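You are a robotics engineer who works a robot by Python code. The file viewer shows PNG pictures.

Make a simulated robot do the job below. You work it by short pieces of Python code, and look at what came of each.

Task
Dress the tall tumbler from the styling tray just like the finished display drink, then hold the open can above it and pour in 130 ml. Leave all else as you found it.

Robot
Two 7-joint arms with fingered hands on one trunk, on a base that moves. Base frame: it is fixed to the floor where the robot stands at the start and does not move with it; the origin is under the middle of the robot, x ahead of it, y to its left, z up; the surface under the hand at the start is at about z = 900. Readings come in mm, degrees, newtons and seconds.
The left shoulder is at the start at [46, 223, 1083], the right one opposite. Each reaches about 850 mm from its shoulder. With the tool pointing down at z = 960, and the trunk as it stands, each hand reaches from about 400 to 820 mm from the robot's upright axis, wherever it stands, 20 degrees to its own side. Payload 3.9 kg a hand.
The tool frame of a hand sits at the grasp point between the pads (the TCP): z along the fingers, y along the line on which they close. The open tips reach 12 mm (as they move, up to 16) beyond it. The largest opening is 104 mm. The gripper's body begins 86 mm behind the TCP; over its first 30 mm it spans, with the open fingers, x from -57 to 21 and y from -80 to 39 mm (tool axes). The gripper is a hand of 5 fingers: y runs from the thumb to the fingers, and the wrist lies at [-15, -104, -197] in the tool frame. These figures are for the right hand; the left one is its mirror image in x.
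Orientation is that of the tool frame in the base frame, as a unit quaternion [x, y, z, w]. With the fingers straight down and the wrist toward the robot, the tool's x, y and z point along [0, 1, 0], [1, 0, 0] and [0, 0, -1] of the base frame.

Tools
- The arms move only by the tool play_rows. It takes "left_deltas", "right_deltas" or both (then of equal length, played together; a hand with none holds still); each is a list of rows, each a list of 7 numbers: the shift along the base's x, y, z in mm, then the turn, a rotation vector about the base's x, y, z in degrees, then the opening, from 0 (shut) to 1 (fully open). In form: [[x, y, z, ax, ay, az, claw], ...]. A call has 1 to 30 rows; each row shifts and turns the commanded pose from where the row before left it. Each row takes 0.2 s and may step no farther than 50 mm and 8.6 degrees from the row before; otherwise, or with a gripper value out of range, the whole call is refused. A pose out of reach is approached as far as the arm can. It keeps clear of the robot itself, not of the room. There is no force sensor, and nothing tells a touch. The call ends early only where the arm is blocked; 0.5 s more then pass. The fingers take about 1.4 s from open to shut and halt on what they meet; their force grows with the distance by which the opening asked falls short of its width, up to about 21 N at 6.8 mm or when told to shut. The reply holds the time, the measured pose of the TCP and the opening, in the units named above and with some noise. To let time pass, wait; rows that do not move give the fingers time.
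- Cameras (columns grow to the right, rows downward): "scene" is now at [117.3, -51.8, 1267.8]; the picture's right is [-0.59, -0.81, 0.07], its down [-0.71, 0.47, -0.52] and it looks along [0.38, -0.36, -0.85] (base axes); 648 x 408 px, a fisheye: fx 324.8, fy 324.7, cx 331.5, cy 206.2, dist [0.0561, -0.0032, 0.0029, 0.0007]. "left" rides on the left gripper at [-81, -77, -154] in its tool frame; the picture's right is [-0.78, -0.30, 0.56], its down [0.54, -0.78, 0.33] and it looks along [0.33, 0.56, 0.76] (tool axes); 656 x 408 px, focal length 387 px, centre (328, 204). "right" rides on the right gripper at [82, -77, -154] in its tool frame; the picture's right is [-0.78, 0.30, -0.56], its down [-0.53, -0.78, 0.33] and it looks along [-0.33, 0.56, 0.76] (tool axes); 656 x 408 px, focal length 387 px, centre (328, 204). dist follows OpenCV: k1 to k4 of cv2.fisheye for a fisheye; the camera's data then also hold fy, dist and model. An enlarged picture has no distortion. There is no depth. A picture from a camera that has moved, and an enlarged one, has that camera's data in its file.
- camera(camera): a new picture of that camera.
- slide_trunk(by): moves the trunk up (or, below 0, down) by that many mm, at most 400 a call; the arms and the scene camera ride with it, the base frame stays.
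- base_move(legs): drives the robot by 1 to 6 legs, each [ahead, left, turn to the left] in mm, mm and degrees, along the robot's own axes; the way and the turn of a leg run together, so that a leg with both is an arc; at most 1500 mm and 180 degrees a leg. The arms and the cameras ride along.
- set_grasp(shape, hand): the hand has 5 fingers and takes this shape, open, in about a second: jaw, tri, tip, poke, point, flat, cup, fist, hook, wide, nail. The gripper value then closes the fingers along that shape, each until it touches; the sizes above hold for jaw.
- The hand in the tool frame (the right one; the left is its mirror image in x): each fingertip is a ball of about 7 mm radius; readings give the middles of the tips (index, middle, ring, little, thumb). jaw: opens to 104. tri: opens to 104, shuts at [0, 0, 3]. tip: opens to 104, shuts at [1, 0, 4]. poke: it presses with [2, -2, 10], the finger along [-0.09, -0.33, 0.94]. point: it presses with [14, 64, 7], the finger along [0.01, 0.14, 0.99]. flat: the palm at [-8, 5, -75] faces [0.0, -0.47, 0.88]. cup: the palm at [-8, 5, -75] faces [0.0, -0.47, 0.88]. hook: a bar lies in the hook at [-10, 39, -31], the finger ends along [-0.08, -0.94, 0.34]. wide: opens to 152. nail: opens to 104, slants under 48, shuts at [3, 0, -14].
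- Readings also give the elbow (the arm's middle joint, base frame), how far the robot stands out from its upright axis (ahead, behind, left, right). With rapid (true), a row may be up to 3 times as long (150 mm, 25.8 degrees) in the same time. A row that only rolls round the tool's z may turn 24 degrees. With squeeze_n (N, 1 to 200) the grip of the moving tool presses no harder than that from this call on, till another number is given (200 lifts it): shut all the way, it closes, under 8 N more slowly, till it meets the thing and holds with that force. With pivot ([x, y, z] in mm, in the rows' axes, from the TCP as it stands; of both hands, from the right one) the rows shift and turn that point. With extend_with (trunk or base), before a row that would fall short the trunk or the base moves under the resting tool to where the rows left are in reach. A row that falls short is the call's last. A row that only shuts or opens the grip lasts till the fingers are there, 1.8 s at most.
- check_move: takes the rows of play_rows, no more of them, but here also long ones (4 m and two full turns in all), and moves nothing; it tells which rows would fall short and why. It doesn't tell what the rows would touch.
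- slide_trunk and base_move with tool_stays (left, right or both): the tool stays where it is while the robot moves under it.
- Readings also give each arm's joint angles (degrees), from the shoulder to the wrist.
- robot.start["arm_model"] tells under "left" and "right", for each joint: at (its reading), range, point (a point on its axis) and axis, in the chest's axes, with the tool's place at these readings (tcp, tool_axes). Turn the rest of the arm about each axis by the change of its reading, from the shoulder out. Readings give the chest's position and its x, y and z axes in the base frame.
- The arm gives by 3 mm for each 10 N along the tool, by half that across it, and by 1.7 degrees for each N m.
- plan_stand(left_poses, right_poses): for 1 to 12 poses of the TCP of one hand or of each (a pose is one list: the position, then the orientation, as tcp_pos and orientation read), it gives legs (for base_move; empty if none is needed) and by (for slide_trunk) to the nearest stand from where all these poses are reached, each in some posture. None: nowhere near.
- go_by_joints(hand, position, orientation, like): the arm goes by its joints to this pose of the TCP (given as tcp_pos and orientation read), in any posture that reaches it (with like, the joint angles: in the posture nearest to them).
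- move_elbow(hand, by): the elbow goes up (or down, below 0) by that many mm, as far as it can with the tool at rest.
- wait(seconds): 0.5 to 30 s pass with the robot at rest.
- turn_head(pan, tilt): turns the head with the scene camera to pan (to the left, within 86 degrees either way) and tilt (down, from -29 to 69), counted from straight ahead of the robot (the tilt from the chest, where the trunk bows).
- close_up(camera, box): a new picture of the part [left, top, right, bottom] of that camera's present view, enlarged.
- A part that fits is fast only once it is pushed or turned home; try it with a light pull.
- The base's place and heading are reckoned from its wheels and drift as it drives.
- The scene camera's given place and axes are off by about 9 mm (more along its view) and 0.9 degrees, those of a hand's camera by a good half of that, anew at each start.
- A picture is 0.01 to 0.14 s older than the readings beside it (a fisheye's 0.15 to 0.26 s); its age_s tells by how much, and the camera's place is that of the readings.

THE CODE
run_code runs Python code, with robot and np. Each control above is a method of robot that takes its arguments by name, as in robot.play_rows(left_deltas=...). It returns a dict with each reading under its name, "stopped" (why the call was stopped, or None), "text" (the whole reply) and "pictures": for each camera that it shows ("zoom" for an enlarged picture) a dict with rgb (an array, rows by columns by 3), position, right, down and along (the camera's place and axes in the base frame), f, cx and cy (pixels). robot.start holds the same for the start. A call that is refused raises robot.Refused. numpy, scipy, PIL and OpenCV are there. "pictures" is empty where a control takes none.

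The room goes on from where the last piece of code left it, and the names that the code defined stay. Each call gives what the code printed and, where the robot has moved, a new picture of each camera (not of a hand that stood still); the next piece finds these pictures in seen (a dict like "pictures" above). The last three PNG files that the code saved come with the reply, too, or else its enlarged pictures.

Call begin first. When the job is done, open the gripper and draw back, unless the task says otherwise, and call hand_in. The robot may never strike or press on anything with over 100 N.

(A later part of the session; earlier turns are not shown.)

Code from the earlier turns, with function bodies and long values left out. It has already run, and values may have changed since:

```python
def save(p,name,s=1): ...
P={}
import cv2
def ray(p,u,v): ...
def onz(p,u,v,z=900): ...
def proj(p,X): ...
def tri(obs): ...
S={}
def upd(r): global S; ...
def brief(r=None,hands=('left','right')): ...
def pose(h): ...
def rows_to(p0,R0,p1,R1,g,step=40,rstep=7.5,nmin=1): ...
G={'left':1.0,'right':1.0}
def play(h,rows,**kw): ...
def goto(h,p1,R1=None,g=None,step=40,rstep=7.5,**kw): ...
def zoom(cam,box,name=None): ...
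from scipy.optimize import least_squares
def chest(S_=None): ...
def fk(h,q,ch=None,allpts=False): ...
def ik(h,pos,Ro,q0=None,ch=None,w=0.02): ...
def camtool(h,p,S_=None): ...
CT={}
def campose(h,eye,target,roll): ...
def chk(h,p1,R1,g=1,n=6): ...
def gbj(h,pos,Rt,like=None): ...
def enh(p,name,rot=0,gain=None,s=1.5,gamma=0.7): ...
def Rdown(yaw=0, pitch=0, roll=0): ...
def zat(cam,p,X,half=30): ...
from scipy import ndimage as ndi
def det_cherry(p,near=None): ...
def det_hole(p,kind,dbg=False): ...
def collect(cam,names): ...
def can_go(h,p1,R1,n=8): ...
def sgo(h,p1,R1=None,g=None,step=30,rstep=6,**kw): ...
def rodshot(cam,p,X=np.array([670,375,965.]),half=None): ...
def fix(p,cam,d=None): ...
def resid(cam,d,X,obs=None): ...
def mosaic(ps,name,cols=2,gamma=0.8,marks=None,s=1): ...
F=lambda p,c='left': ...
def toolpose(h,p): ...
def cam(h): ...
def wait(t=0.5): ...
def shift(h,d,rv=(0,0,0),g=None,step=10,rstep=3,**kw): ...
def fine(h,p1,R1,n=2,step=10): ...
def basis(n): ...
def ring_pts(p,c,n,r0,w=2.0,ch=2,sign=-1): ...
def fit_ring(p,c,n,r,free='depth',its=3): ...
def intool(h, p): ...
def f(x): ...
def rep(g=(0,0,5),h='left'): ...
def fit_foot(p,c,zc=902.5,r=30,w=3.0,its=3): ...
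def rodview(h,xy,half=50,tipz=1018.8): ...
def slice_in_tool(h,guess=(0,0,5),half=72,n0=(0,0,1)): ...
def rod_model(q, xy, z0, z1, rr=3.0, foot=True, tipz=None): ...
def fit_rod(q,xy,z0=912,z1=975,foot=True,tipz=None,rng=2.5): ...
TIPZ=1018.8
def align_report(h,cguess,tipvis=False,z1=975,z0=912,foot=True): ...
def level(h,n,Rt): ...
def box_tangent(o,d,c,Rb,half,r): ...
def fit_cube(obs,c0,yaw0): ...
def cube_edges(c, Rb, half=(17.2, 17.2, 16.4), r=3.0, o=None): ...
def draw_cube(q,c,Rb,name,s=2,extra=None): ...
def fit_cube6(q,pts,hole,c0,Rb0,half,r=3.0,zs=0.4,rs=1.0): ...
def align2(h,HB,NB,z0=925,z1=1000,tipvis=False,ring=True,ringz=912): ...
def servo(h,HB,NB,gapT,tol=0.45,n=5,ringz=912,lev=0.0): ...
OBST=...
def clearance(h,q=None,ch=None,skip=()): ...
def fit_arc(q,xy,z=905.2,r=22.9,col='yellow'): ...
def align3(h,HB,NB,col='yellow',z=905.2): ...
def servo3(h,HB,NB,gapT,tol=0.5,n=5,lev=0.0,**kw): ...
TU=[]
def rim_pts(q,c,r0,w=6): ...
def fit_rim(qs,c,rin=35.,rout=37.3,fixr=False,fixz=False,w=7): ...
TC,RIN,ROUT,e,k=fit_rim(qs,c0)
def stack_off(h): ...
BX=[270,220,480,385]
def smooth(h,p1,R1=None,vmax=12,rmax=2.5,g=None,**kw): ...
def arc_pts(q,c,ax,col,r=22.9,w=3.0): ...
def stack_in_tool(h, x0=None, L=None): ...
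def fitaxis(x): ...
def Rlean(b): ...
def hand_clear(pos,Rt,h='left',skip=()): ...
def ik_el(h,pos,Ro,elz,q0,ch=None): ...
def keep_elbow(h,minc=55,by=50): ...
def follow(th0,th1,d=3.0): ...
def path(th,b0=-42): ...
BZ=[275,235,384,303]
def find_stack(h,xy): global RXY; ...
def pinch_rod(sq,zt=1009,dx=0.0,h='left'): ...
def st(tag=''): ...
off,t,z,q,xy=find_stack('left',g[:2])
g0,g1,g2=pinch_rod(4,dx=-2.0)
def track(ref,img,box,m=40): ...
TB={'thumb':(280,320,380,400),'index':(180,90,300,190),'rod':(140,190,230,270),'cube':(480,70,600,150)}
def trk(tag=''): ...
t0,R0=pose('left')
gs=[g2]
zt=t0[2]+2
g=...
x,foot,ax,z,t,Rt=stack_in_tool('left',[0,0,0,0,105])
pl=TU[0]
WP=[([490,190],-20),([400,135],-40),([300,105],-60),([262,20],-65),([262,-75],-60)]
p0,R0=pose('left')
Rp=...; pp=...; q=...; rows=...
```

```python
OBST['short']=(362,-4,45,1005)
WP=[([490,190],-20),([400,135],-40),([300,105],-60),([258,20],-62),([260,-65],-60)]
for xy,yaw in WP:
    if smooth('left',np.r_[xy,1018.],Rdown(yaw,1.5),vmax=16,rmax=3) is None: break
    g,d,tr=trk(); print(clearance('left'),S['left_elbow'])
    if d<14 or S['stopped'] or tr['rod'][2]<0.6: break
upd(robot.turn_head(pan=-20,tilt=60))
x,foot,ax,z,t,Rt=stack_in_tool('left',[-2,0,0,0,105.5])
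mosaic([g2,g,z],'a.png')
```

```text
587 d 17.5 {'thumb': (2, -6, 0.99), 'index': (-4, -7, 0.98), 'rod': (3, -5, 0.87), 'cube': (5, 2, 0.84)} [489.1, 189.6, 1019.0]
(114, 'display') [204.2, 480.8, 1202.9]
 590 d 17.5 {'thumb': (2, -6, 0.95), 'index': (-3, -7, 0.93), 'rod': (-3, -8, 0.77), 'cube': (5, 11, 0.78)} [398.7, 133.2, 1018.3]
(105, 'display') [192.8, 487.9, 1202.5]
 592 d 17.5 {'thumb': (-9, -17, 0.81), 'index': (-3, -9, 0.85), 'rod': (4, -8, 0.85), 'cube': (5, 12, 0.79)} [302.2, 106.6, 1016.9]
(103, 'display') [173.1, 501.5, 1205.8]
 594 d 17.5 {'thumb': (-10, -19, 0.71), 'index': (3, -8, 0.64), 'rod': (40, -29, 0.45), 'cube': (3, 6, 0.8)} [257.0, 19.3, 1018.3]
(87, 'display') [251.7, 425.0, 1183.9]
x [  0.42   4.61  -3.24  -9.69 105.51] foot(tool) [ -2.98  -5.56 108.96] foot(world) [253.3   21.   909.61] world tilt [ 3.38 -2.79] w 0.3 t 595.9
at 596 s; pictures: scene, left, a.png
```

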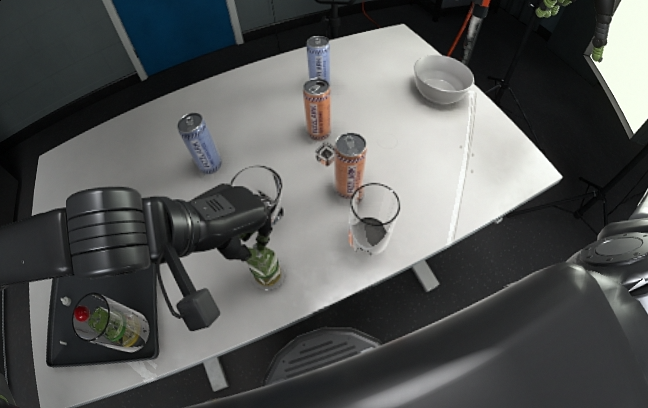

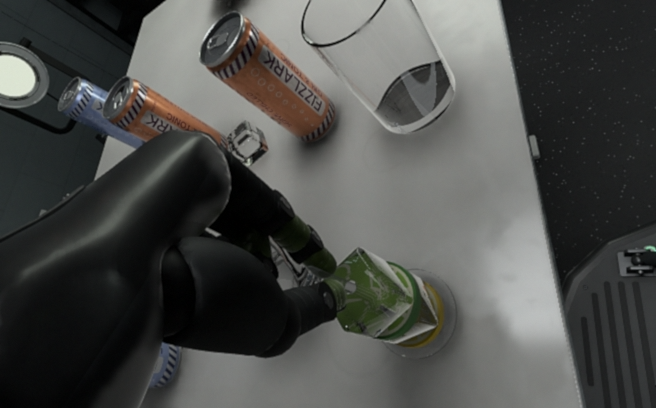

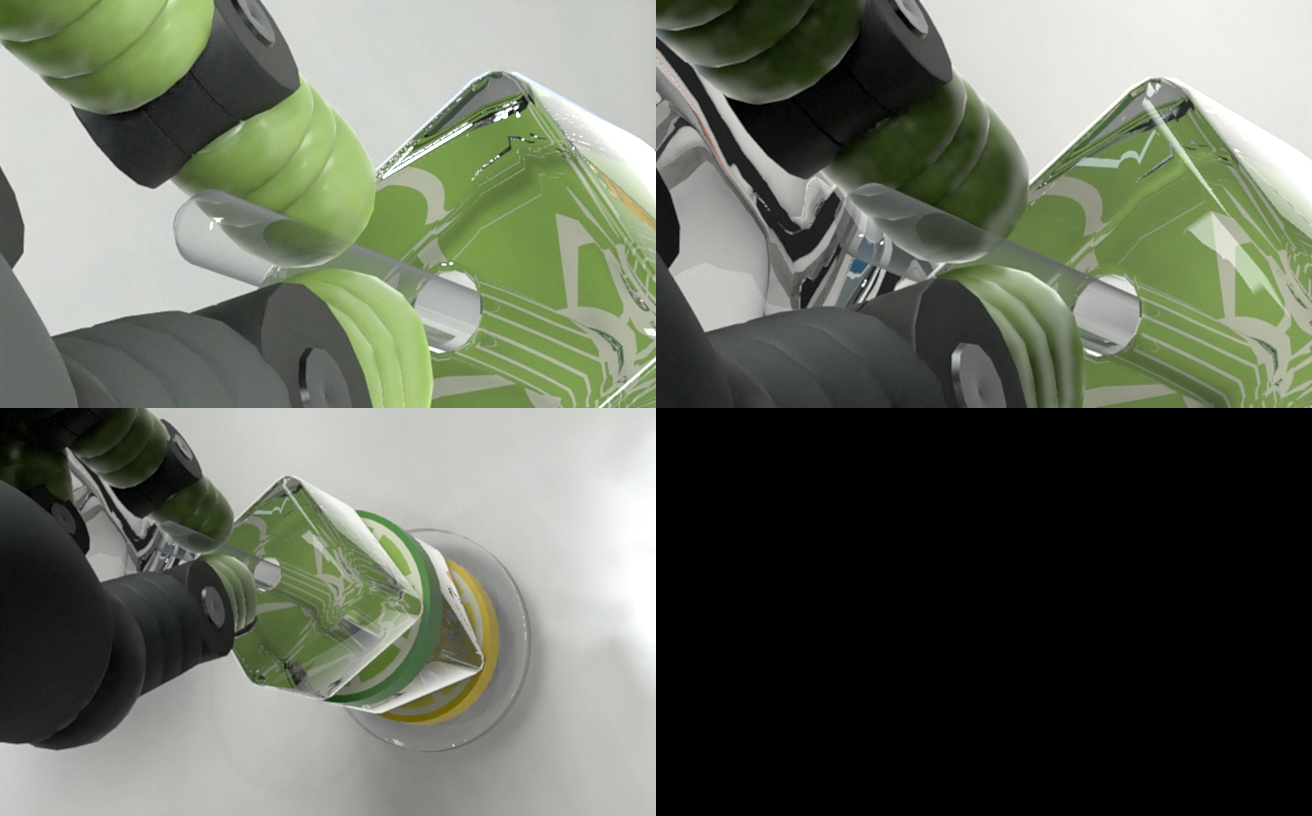

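```python
smooth('left',[262,-65,1017.],Rdown(-60,2.5),vmax=14,rmax=3)
x,foot,ax,z,t,Rt=stack_in_tool('left',[-2,0,0,0,105.5]); fw=t+Rt.apply(foot)
shift('left',[0,0,900-fw[2]-0.5],step=2); wait()
play('left',[[0,0,0,0,0,0,0.22]]); wait()
t,Rt=pose('left'); shift('left',[0,0,0],(Rdown(-60,0)*Rt.inv()).as_rotvec(degrees=True)); wait()
off,t,z,q,xy=find_stack('left',fw[:2])
Pm,_,_=rod_model(q,xy,985,1015,foot=False,tipz=TIPZ); mosaic([z],'a.png',marks=[proj(q,Pm[::3])],s=1.5)
p=cam('left'); zr=zat('left',F(p),TC,half=90); 
try: print(fit_rim([F(zr)],TC,RIN,ROUT,fixr=True))
except Exception as ex: print(ex)
```

```text
x [  0.49   5.35  -5.2  -11.49 105.42] foot(tool) [ -4.95  -6.66 108.6 ] foot(world) [258.05 -66.3  909.36] world tilt [ 4.06 -2.05] w 0.3 t 598.3
rod [259.96 -66.07] tcp [ 263.17  -67.06 1008.23] off [-3.21  0.98] tilt [0.35 0.08]
rod [260.94 -66.9 ] tcp [ 263.17  -67.06 1008.23] off [-2.23  0.16] tilt [0.35 0.08]
(array([ 265.69, -166.91, 1018.93]), np.float64(34.062567293436864), np.float64(36.58314516889714), np.float64(0.052320666529638515), [100])
at 603 s; pictures: scene, left, a.png
```

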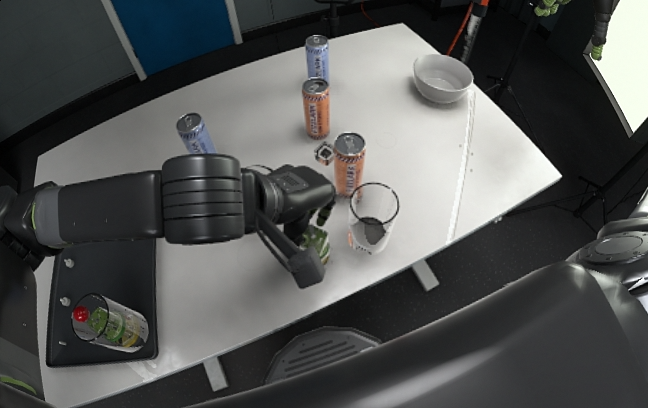

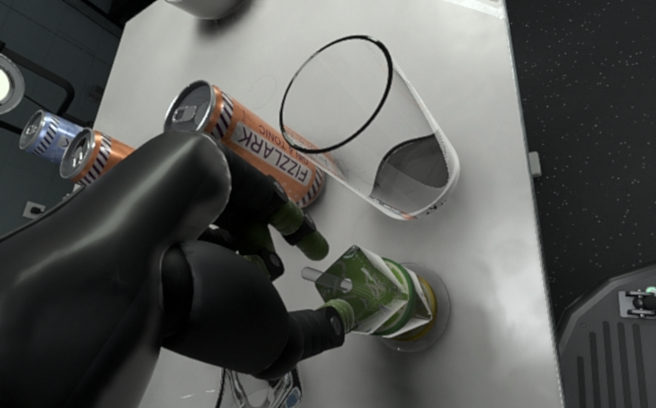

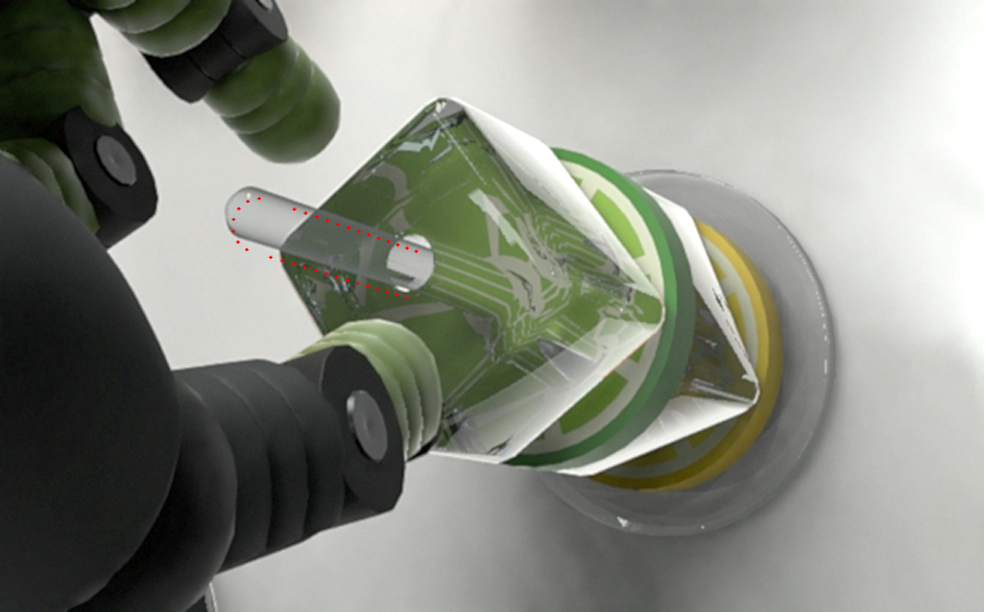

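```python
def rod_in_tool(h,guess):
    z=zoom(h,BZ); t,Rt=toolpose(h,z); q=F(z,h); dz=(S[h+'_tcp_pos'][2]-t[2])/2
    xy,sc,uv=fit_rod(q,guess,z0=1008-dz,z1=1017-dz,foot=False,tipz=TIPZ-dz,rng=2.0)
    r=Rt.inv().apply(np.r_[xy,1005.]-t); print('rod',xy,'sc %.2f'%sc,'in tool',r,'tcp z',t[2].round(1),S[h+'_tcp_pos'][2]); return xy,r,z,uv,Rt
xy=onz(q,247/1.5,211/1.5,TIPZ)[:2]
for i in range(5):
    xy,r,z,uv,Rt=rod_in_tool('left',xy); e=np.array([r[0]+1.5,r[1]+0.3,0])
    if np.linalg.norm(e)<0.45: break
    shift('left',0.75*Rt.apply(e)*[1,1,0]); wait()
mosaic([z],'a.png',marks=[uv[::4]],s=1.5)
```

```text
rod [262.07 -68.07] sc 2.05 in tool [-1.44  0.32  3.24] tcp z 1008.2 1007.2
rod [262.02 -67.97] sc 2.05 in tool [-1.44  0.18  3.26] tcp z 1008.3 1007.2
rod [260.62 -67.42] sc 2.06 in tool [-1.56  0.26  1.73] tcp z 1006.7 1005.9
rod [261.42 -67.27] sc 2.03 in tool [-2.52 -1.04  0.71] tcp z 1005.7 1006.0
rod [261.87 -67.27] sc 2.06 in tool [-0.86 -0.79  2.42] tcp z 1007.4 1006.9
at 608 s; pictures: scene, a.png
```

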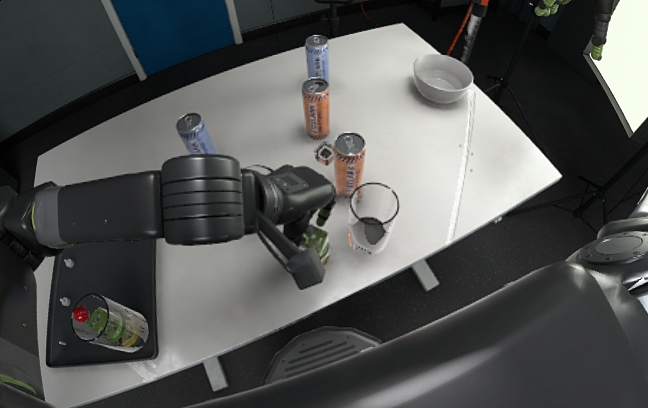

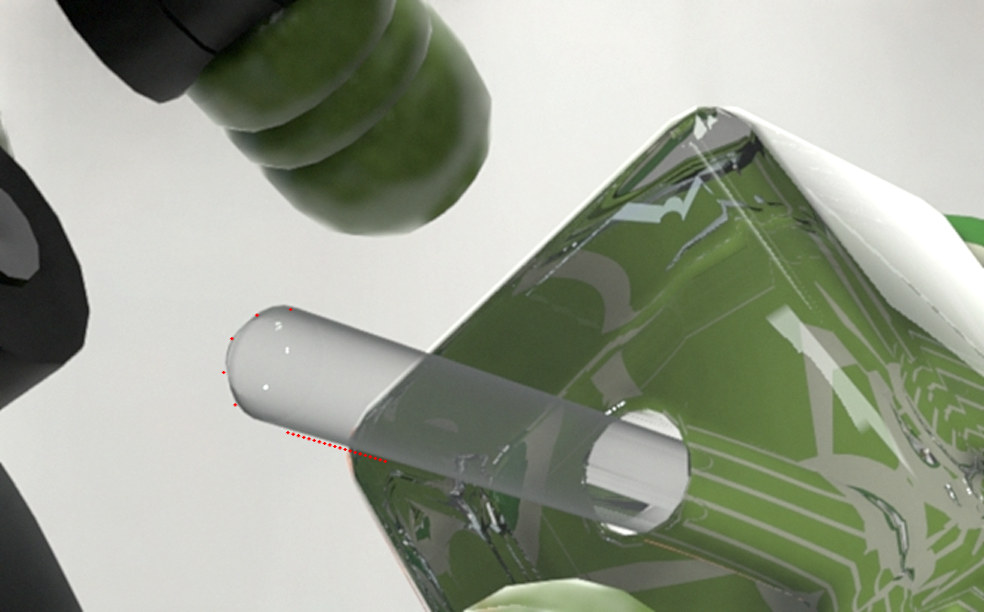

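```python
for i in range(5):
    xy,r,z,uv,Rt=rod_in_tool('left',xy); e=np.array([r[0]+1.4,r[1]+0.3,0])
    if abs(e[0])<0.5 and abs(e[1])<1.0: break
    shift('left',0.6*Rt.apply(e)*[1,1,0]); wait()
gold=g2
play('left',[[0,0,0,0,0,0,0.10]]); wait(); g0=zoom('left',BZ); xy,r,z,uv,Rt=rod_in_tool('left',xy); zg=(toolpose('left',z)[0][2]+S['left_tcp_pos'][2])/2
play('left',[[0,0,0,0,0,0,0.0]],squeeze_n=4); wait(); g1=zoom('left',BZ); print(np.array(S['left_fingertips'])[[0,4]].tolist())
shift('left',[0,0,6],step=2); wait(); g2=zoom('left',BZ); print(np.array(S['left_fingertips'])[[0,4]].tolist(),zg)
wait(2); g,d,tr=trk()
zb=zoom('left',BX)
mosaic([gold,g0,g2,zb],'a.png',gamma=0.6)
```

```text
rod [261.92 -67.57] sc 2.06 in tool [-1.78 -0.07  1.94] tcp z 1006.9 1007.0
rod [261.92 -67.62] sc 1.70 in tool [-1.69  0.01  1.93] tcp z 1006.9 1007.0
[[-2.7, 7.5, 5.8], [0.7, -10.3, 3.1]]
[[-2.7, 7.5, 5.8], [0.7, -10.3, 3.1]] 1006.9614616075048
 615 d 17.7 {'thumb': (8, -3, 0.98), 'index': (0, 0, 0.97), 'rod': (6, -3, 0.82), 'cube': (-5, 3, 0.95)} [262.3, -67.4, 1012.4]
at 615 s; pictures: scene, left, a.png
```

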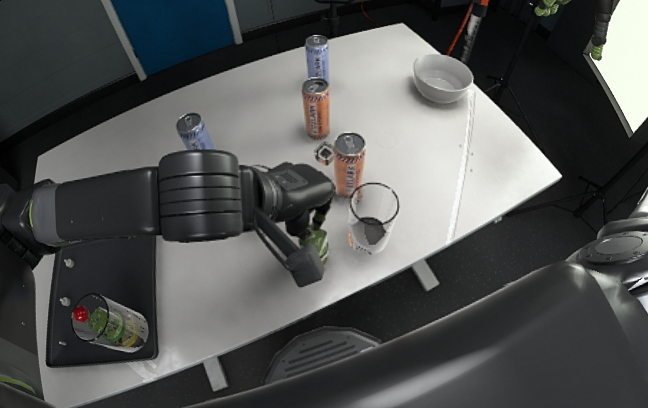

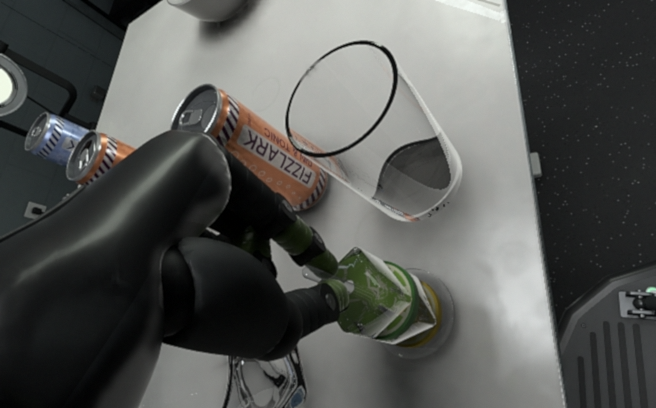

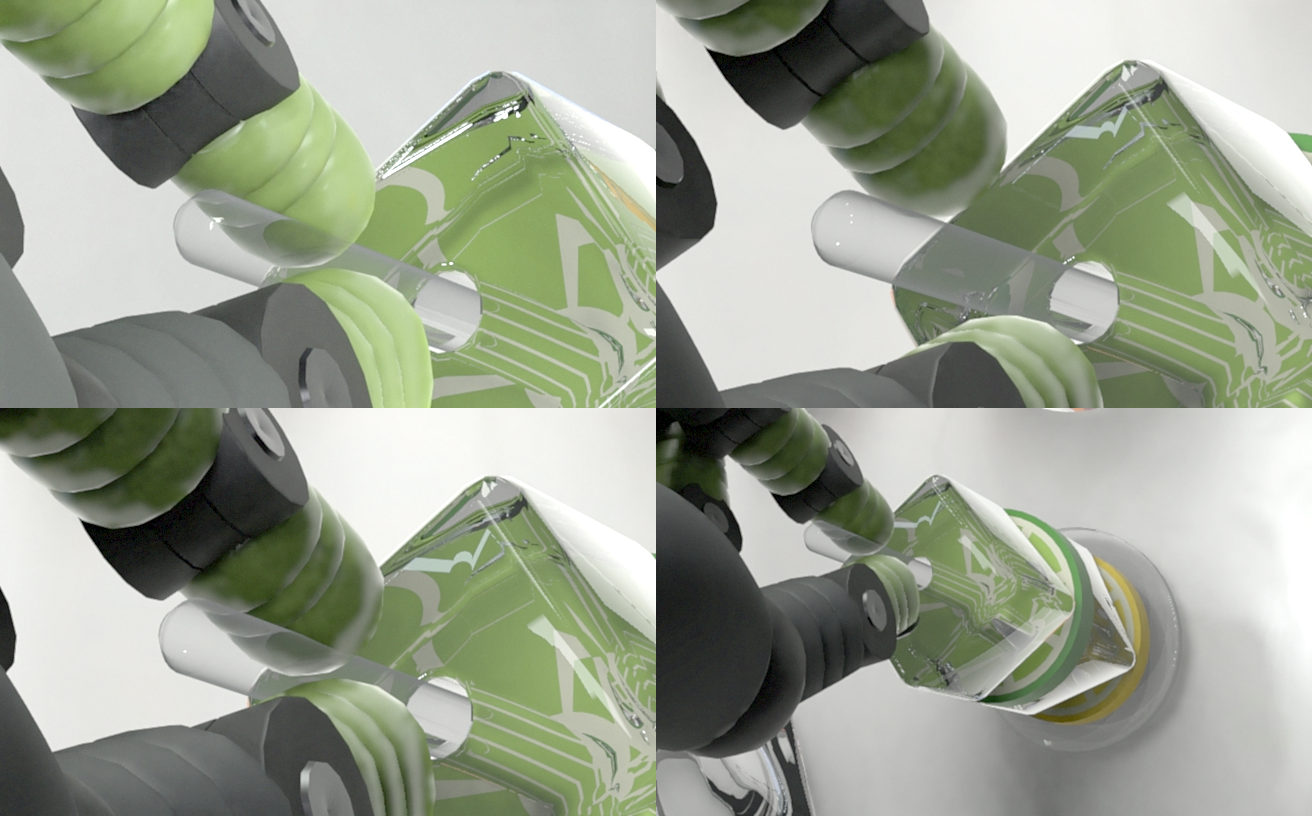

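```python
CT['right']=(np.array([81.9,-77.0,-153.9]),np.diag([-1,1,1])@CT['left'][1]@np.diag([-1,1,1]))
OBST['bowl']=(578,-520,70,970)
def cam_at(h,pos,Rt):
    Rc=Rt.as_matrix()@CT[h][1]; return dict(position=pos+Rt.apply(CT[h][0]),right=Rc[:,0],down=Rc[:,1],along=Rc[:,2],f=387.1,cx=328,cy=204)
res=[]
for yaw in (45,60,75,90,105):
  for pitch in (20,35,50):
    for xy in ((280,-380),(330,-400),(380,-400),(330,-350)):
      for zz in (960,1000):
        pos=np.r_[xy,zz].astype(float); Rt=Rdown(yaw,pitch); c=cam_at('right',pos,Rt); uv=proj(c,[[266,-167,900],[266,-167,1045]])
        if uv.min()<20 or uv[:,0].max()>630 or uv[:,1].max()>390: continue
        if any((u>310 and v>115) or (u>250 and v>330) for u,v in list(uv)+[uv.mean(0)]): continue
        hc=hand_clear(pos,Rt,'right')
        if hc[0][0]<25 or hc[1][0]<40: continue
        q,e1,e2=ik('right',pos,Rt)
        if e1+e2>1: continue
        el=fk('right',q,allpts=True)[2][3]; d=c['position']-[266,-167,960]
        res.append((round(np.degrees(np.arcsin(d[2]/np.linalg.norm(d)))),yaw,pitch,pos.tolist(),c['position'].round().tolist(),uv.round().tolist(),q.round().tolist(),el.round().tolist()))
for r_ in sorted(res)[:14]: print(r_)
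```

```text
(6, 75, 50, [280.0, -380.0, 960.0], [158.0, -520.0, 1000.0], [[182.0, 201.0], [272.0, 71.0]], [-14.0, 46.0, 25.0, 82.0, 134.0, -98.0, -91.0], [-35.0, -464.0, 1026.0])
(6, 75, 50, [330.0, -400.0, 960.0], [208.0, -540.0, 1000.0], [[129.0, 167.0], [221.0, 32.0]], [0.0, 49.0, 15.0, 70.0, 133.0, -100.0, -93.0], [21.0, -473.0, 1035.0])
(6, 90, 50, [280.0, -380.0, 960.0], [198.0, -547.0, 1000.0], [[232.0, 228.0], [317.0, 108.0]], [-2.0, 56.0, 4.0, 72.0, 141.0, -106.0, -100.0], [16.0, -495.0, 1063.0])
(6, 90, 50, [330.0, -400.0, 960.0], [248.0, -567.0, 1000.0], [[190.0, 196.0], [273.0, 76.0]], [18.0, 55.0, -11.0, 56.0, 140.0, -111.0, -102.0], [78.0, -490.0, 1071.0])
(6, 90, 50, [330.0, -350.0, 960.0], [248.0, -517.0, 1000.0], [[184.0, 209.0], [279.0, 73.0]], [10.0, 52.0, -4.0, 69.0, 138.0, -104.0, -97.0], [58.0, -480.0, 1049.0])
(6, 90, 50, [380.0, -400.0, 960.0], [298.0, -567.0, 1000.0], [[143.0, 168.0], [229.0, 42.0]], [36.0, 51.0, -24.0, 40.0, 138.0, -115.0, -106.0], [141.0, -473.0, 1084.0])
(6, 105, 50, [330.0, -350.0, 960.0], [294.0, -533.0, 1000.0], [[232.0, 234.0], [321.0, 108.0]], [30.0, 55.0, -32.0, 57.0, 143.0, -115.0, -106.0], [117.0, -484.0, 1083.0])
(7, 60, 50, [280.0, -380.0, 960.0], [125.0, -484.0, 1000.0], [[123.0, 176.0], [223.0, 28.0]], [-19.0, 34.0, 39.0, 93.0, 126.0, -90.0, -84.0], [-72.0, -415.0, 990.0])
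(7, 75, 50, [330.0, -350.0, 960.0], [208.0, -490.0, 1000.0], [[129.0, 186.0], [234.0, 32.0]], [-4.0, 44.0, 17.0, 81.0, 130.0, -94.0, -89.0], [6.0, -455.0, 1013.0])
(11, 90, 50, [330.0, -400.0, 1000.0], [248.0, -567.0, 1040.0], [[167.0, 228.0], [249.0, 110.0]], [16.0, 57.0, -5.0, 62.0, 142.0, -110.0, -95.0], [69.0, -498.0, 1079.0])
(11, 90, 50, [380.0, -400.0, 1000.0], [298.0, -567.0, 1040.0], [[120.0, 202.0], [205.0, 77.0]], [33.0, 53.0, -17.0, 48.0, 138.0, -113.0, -97.0], [127.0, -482.0, 1088.0])
(11, 105, 35, [380.0, -400.0, 960.0], [340.0, -567.0, 1042.0], [[240.0, 146.0], [324.0, 31.0]], [55.0, 55.0, -59.0, 42.0, 139.0, -115.0, -115.0], [172.0, -482.0, 1138.0])
(12, 75, 50, [280.0, -380.0, 1000.0], [158.0, -520.0, 1040.0], [[158.0, 236.0], [247.0, 108.0]], [-15.0, 46.0, 30.0, 87.0, 135.0, -97.0, -85.0], [-36.0, -467.0, 1030.0])
(12, 75, 50, [330.0, -400.0, 1000.0], [208.0, -540.0, 1040.0], [[104.0, 203.0], [195.0, 70.0]], [-1.0, 50.0, 20.0, 75.0, 135.0, -99.0, -87.0], [17.0, -479.0, 1041.0])
at 615 s; pictures: none, as the robot has not moved
```

```python
RV=Rdown(88,48); PV=np.array([365,-400,995.])
if sgo('right',[365,-420,1130],RV,step=20,rstep=5) is not None:
    print(S['right_elbow'])
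    sgo('right',PV,RV,step=15); wait(); brief()
g,d,tr=trk()
p=cam('right'); z=zat('right',p,np.array([264,-130,990]),half=110); mosaic([z],'a.png',s=2); mosaic([g2,g],'b.png',gamma=0.6)
```

```text
STOPPED stopped in row 6 (right hand): the arm was blocked; the commanded pose is now the measured one
[42.7, -535.2, 1144.3]
STOPPED stopped in row 2 (right hand): the arm was blocked; the commanded pose is now the measured one
t 617.6 stopped None
left [262.7, -65.3, 1011.7] [0.965, 0.263, -0.004, -0.001] w 0.1 J [76.0, 21.2, -85.2, 132.3, 51.4, -74.6, 52.1] elb [306.7, 324.1, 1168.5]
right [332.9, -478.0, 1209.5] [0.571, 0.814, 0.106, -0.003] w 103.9 J [12.6, 67.7, 41.5, 103.6, 93.1, -101.3, -6.9] elb [42.4, -531.6, 1139.7]
 618 d 17.7 {'thumb': (8, -3, 0.99), 'index': (0, 0, 0.98), 'rod': (4, -3, 0.84), 'cube': (-3, 2, 0.94)} [262.7, -65.3, 1011.7]
at 618 s; pictures: scene, right, a.png, b.png
```

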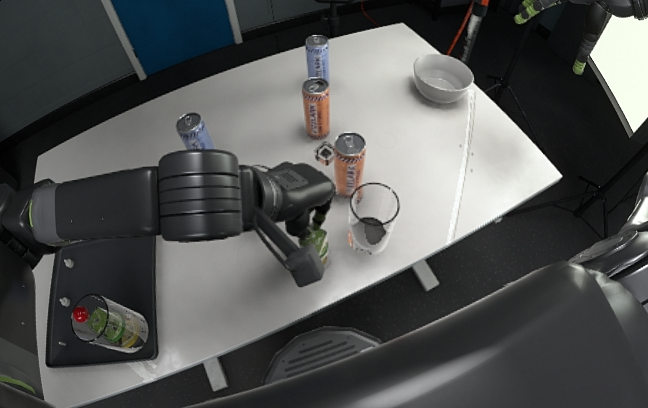

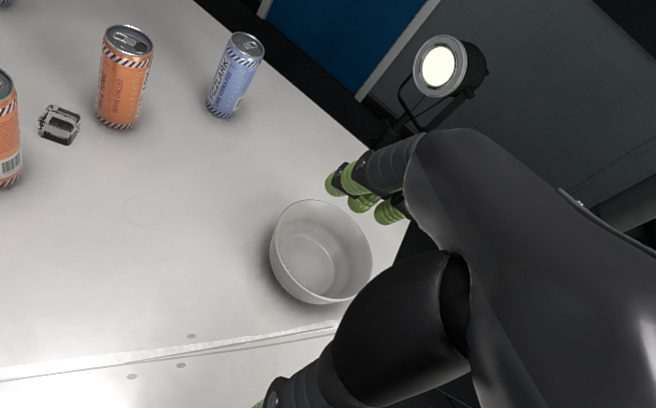

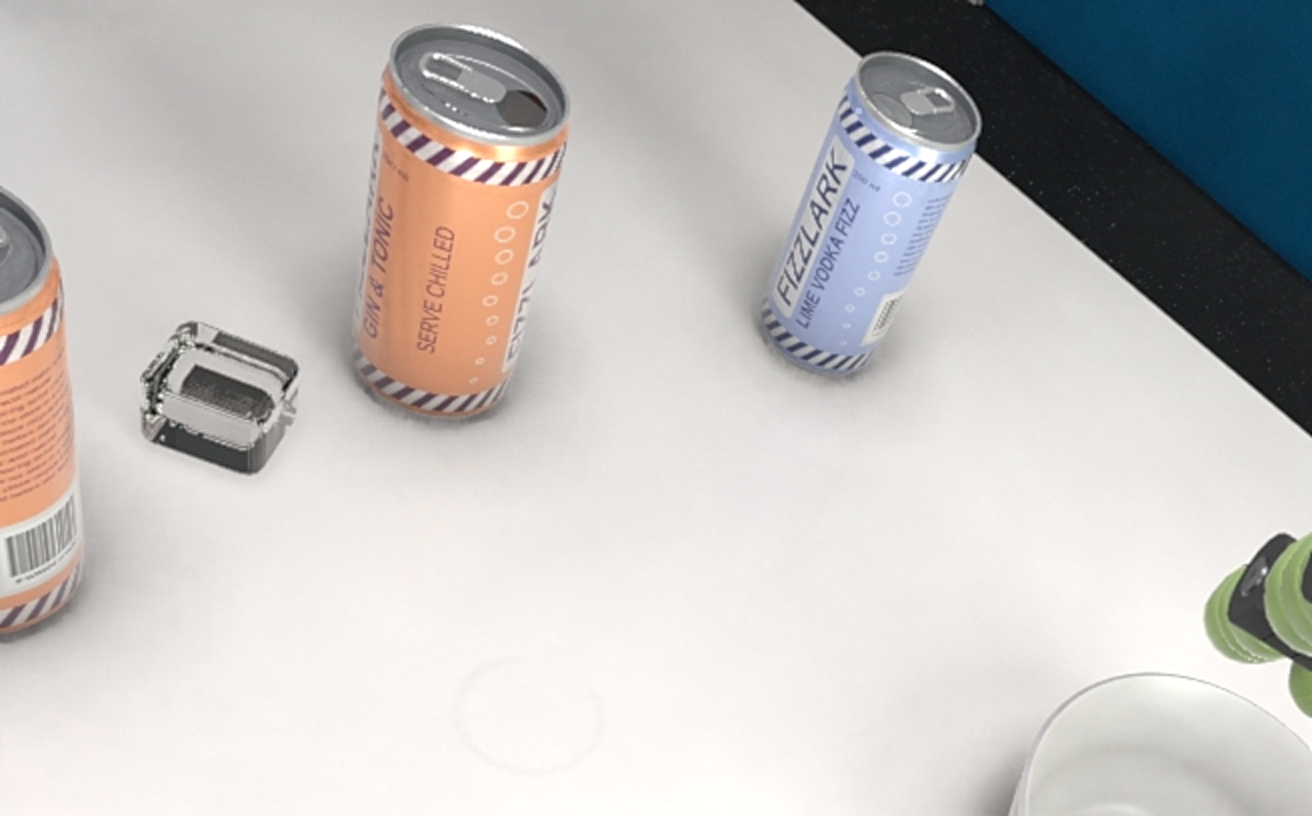

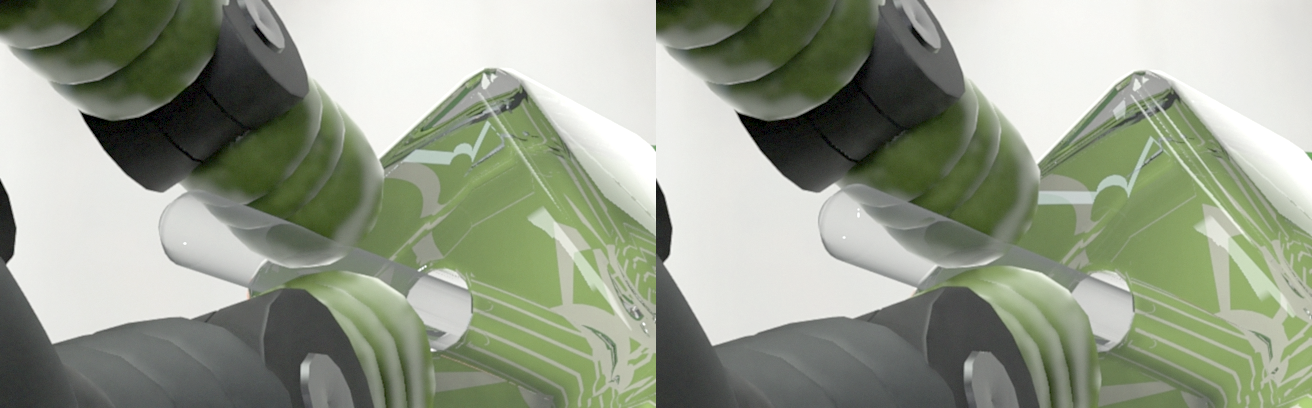

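```python
class Blocked(Exception): pass
def play(h,rows,**kw):
    r=None
    for i in range(0,len(rows),30):
        r=upd(robot.play_rows(**{h+'_deltas':rows[i:i+30]},**kw))
        G[h]=rows[min(i+30,len(rows))-1][6]
        if r['stopped']: raise Blocked(r['stopped'])
    return r
shift('right',[90,0,10],step=15); wait(); brief(hands=['right'])
upd(robot.turn_head(pan=-85,tilt=35)); p=cam('scene'); P['u3']=p; enh(p,'a.png',s=2)
g,d,tr=trk()
```

```text
t 620.7 stopped None
right [424.6, -477.5, 1219.5] [0.571, 0.814, 0.107, 0.001] w 103.9 J [45.3, 77.2, -5.8, 89.6, 96.7, -85.0, -10.4] elb [68.4, -542.5, 1204.1]
 622 d 17.7 {'thumb': (4, 2, 0.99), 'index': (0, 0, 0.98), 'rod': (3, -1, 0.88), 'cube': (-2, 6, 0.96)} [262.2, -65.3, 1011.8]
at 622 s; pictures: scene, right, a.png
```

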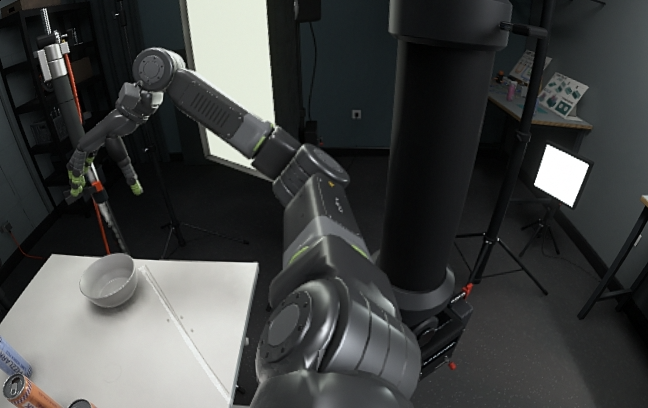

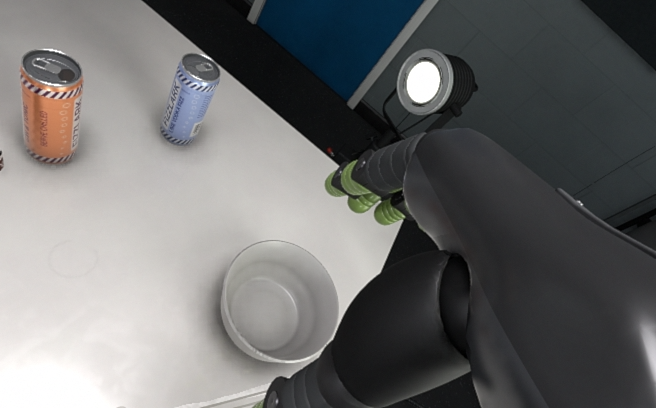

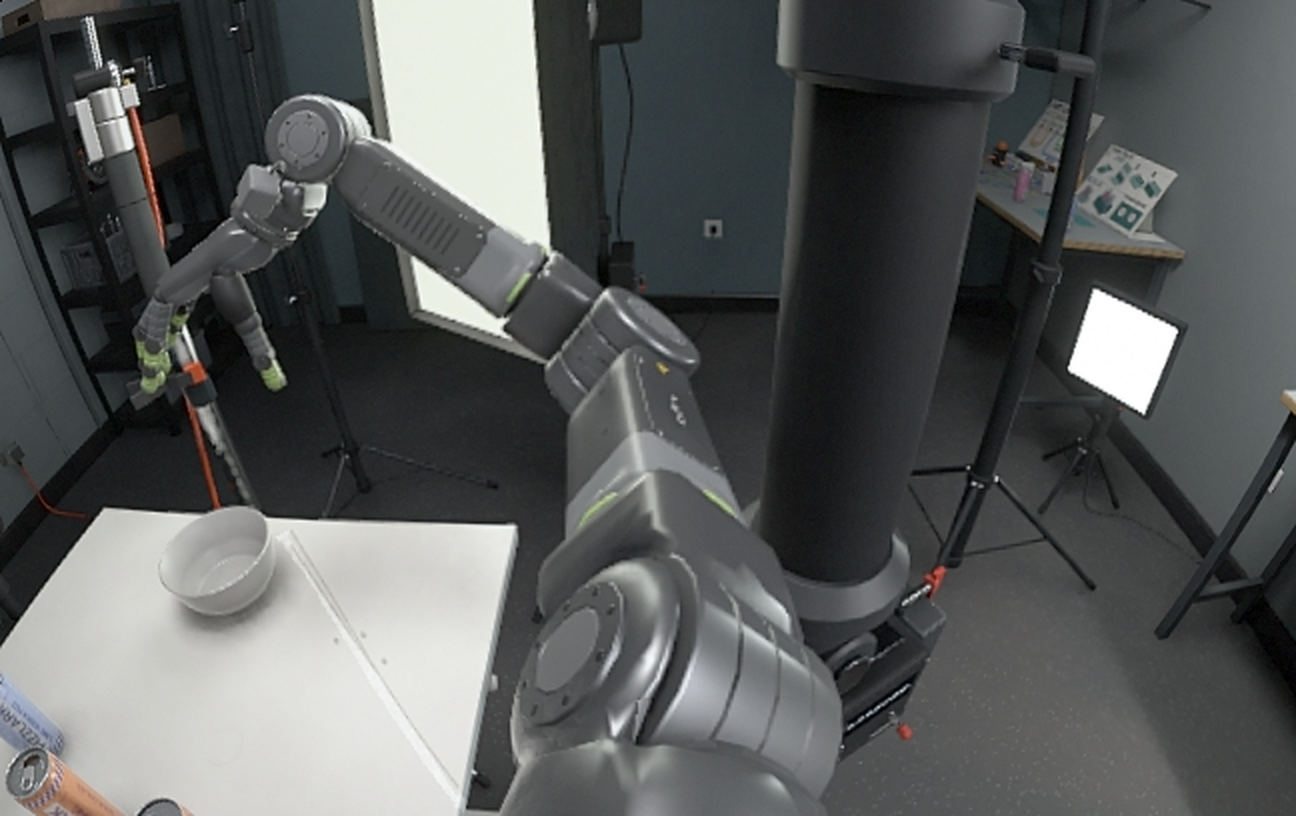

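```python
upd(robot.turn_head(pan=-20,tilt=60))
LF=zg-900  # tool z of the foot's underside
def draw_stack(z,foot,grip,name,rim=None,s=2,h='left'):
    q=intool(h,z); ax=(foot-grip)/np.linalg.norm(foot-grip); e1,e2,_=basis(ax); th=np.radians(np.arange(0,360,8)); C=np.outer(np.cos(th),e1)+np.outer(np.sin(th),e2)
    pts=[proj(q,foot-ax*1.0+30.3*C),proj(q,foot-ax*5.2+22.9*C)]
    if rim is not None: pts.append(proj(F(z,h),rim+RIN*np.c_[np.cos(th),np.sin(th),0*th]))
    mosaic([z],name,marks=[np.concatenate(pts)],s=s,gamma=0.6)
def foot_fit(z,foot,grip,h='left'):
    q=intool(h,z); o=q['position']; foot=np.array(foot,float)
    a=q['rgb'].astype(np.float32); a=cv2.GaussianBlur(a,(0,0),1.0); img=((a[...,0]+a[...,1])/2-a[...,2])/(a.sum(2)+3)
    for it in range(4):
        ax=(foot-grip)/np.linalg.norm(foot-grip); c=foot-ax*5.2; e1=(o-c)-ax*((o-c)@ax); e1/=np.linalg.norm(e1); e2=np.cross(ax,e1); w=7 if it==0 else 2.5; rs=np.linspace(22.9-w,22.9+w,121); P_=[]
        for th in np.radians(np.arange(-66,67,3)):
            Xp=c+np.outer(rs,np.cos(th)*e1+np.sin(th)*e2); uv=proj(q,Xp); pr=ndi.map_coordinates(img,[uv[:,1]-0.5,uv[:,0]-0.5],order=1)
            hi=np.percentile(pr,90); lo=pr[-6:].mean()
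            if hi-lo<0.08: continue
            i=np.nonzero(pr>(hi+lo)/2)[0].max(); P_.append(Xp[i]-c)
        P_=np.array(P_); s=least_squares(lambda x:np.hypot(P_@e1-x[0],P_@e2-x[1])-22.9,[0,0],loss='cauchy',f_scale=0.15)
        d=s.x[0]*e1+s.x[1]*e2; foot[:2]+=d[:2]
    return foot,np.median(abs(s.fun)),len(P_)
GRIP=np.array([-1.7,-1,4.]); foot=np.array([-2,-3,LF])
zb=zoom('left',BX); foot,e,k=foot_fit(zb,foot,GRIP); print(foot,e,k)
smooth('left',[262,-66,1018+15+LF],Rdown(-60,1.0),vmax=14); g,d,tr=trk()
zb=zoom('left',BX); foot,e,k=foot_fit(zb,foot,GRIP); print(foot,e,k)
if d>15 and abs(tr['thumb'][0])<14 and e<0.3:
    Rg=Rdown(-60,np.degrees(np.arctan2(GRIP[1]-foot[1],LF-4)))
    smooth('left',np.array([TC[0],TC[1],1033])-Rg.apply(foot),Rg,vmax=11); wait(); g,d,tr=trk()
    zb=zoom('left',[290,225,500,395]); foot,e,k=foot_fit(zb,foot,GRIP); t,Rt=toolpose('left',zb); fw=t+Rt.apply(foot)
    rc=fit_rim([F(zb)],TC,RIN,ROUT,fixr=True,fixz=True,w=4); print(foot,e,k,'foot world',fw,'rim',rc,'off',rc[0][:2]-fw[:2],'tilt',np.degrees(Rt.apply(GRIP-foot)[:2]/LF))
    draw_stack(zb,foot,GRIP,'a.png',rim=rc[0])
else: draw_stack(zb,foot,GRIP,'a.png')
```

```text
[ -1.39  -5.54 106.96] 0.08199467563417784 45
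 628 d 17.5 {'thumb': (13, -10, 0.92), 'index': (5, 7, 0.95), 'rod': (12, 4, 0.85), 'cube': (35, 40, 0.8)} [263.4, -67.5, 1141.2]
[ -2.49  -1.49 106.96] 0.13526621740901312 44
 631 d 17.4 {'thumb': (9, -5, 0.91), 'index': (3, 8, 0.85), 'rod': (7, 6, 0.61), 'cube': (0, 4, 0.94)} [268.5, -164.4, 1139.6]
[ -2.52  -5.47 106.96] 0.16170322151038619 45 foot world [ 264.88 -161.9  1031.88] rim (array([ 264.91, -167.01, 1018.05]), np.float64(34.062567293436864), np.float64(36.58314516889714), np.float64(0.07617020214901515), [77]) off [ 0.03 -5.11] tilt [ 1.59 -1.64]
at 631 s; pictures: scene, left, a.png
```

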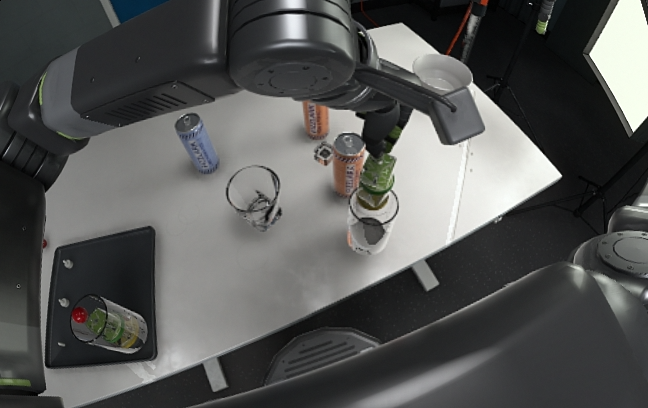

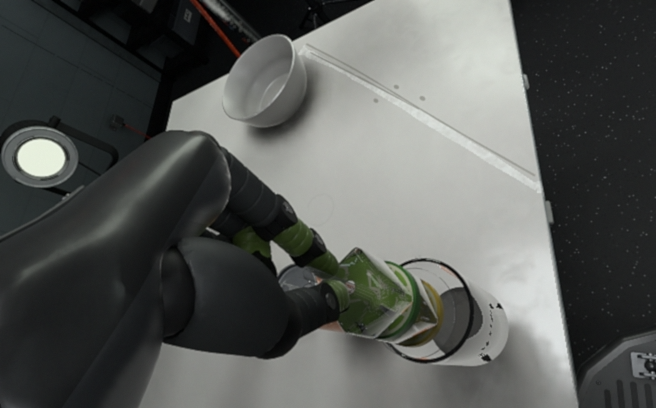

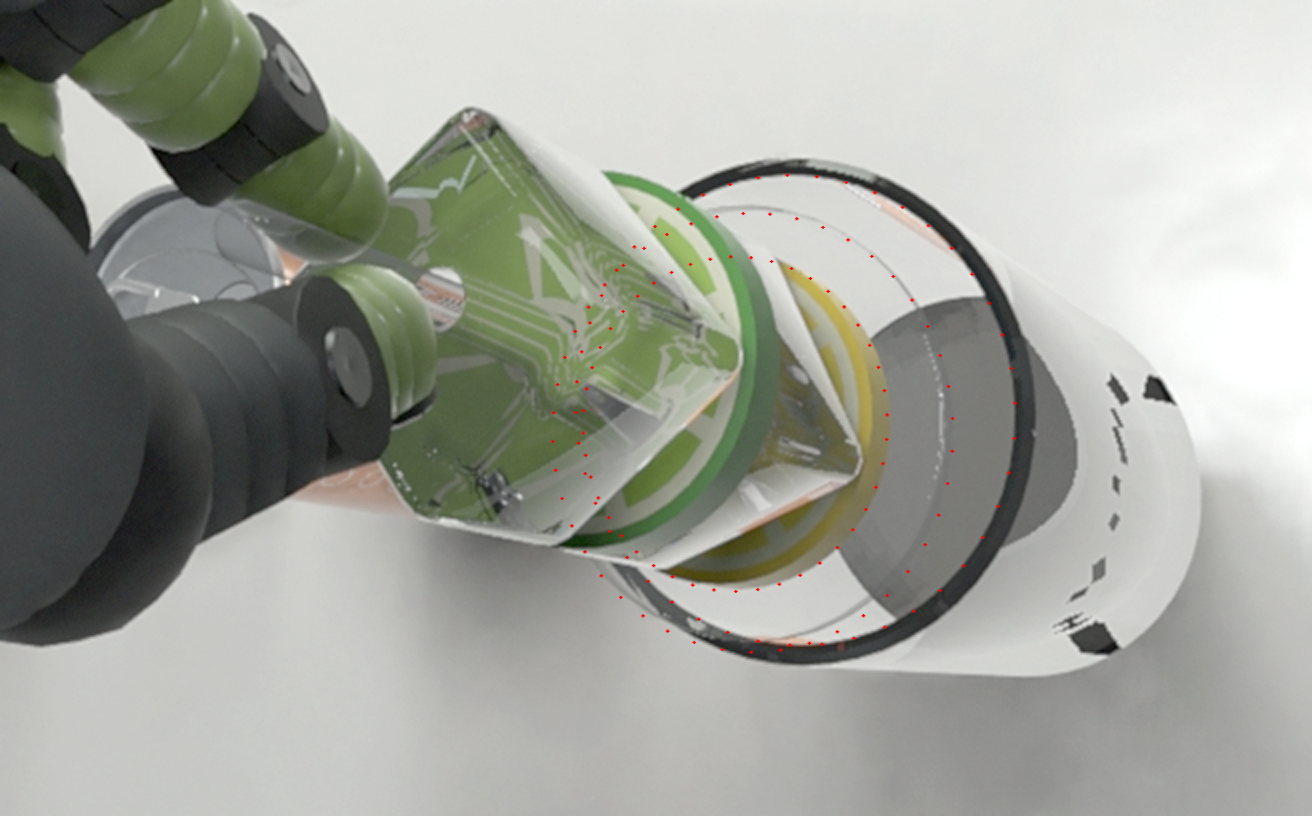

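```python
def foot_off():
    global foot
    zb=zoom('left',[290,225,500,395]); foot,e,k=foot_fit(zb,foot,GRIP); t,Rt=toolpose('left',zb); fw=t+Rt.apply(foot)
    rc=fit_rim([F(zb)],TC,RIN,ROUT,fixr=True,fixz=True,w=4); off=rc[0][:2]-fw[:2]
    print(S['t'],foot,'e %.2f'%e,'foot world',fw,'off',off); return off,fw,zb,rc[0]
shift('left',[0,-4.0,-9],step=2); wait(1)
off,fw,zb,rim=foot_off(); wait(); off2,fw,zb,rim=foot_off()
draw_stack(zb,foot,GRIP,'a.png',rim=rim)
zs=zoom('scene',[335,165,415,260]); mosaic([zs],'b.png',s=1.5)
```

```text
633.6 [ -3.2   -4.59 106.96] e 0.16 foot world [ 264.56 -168.21 1022.89] off [1.17 0.68]
634.1 [ -2.39  -4.97 106.96] e 0.17 foot world [ 265.08 -167.47 1022.9 ] off [ 0.63 -0.04]
at 634 s; pictures: scene, left, a.png, b.png
```

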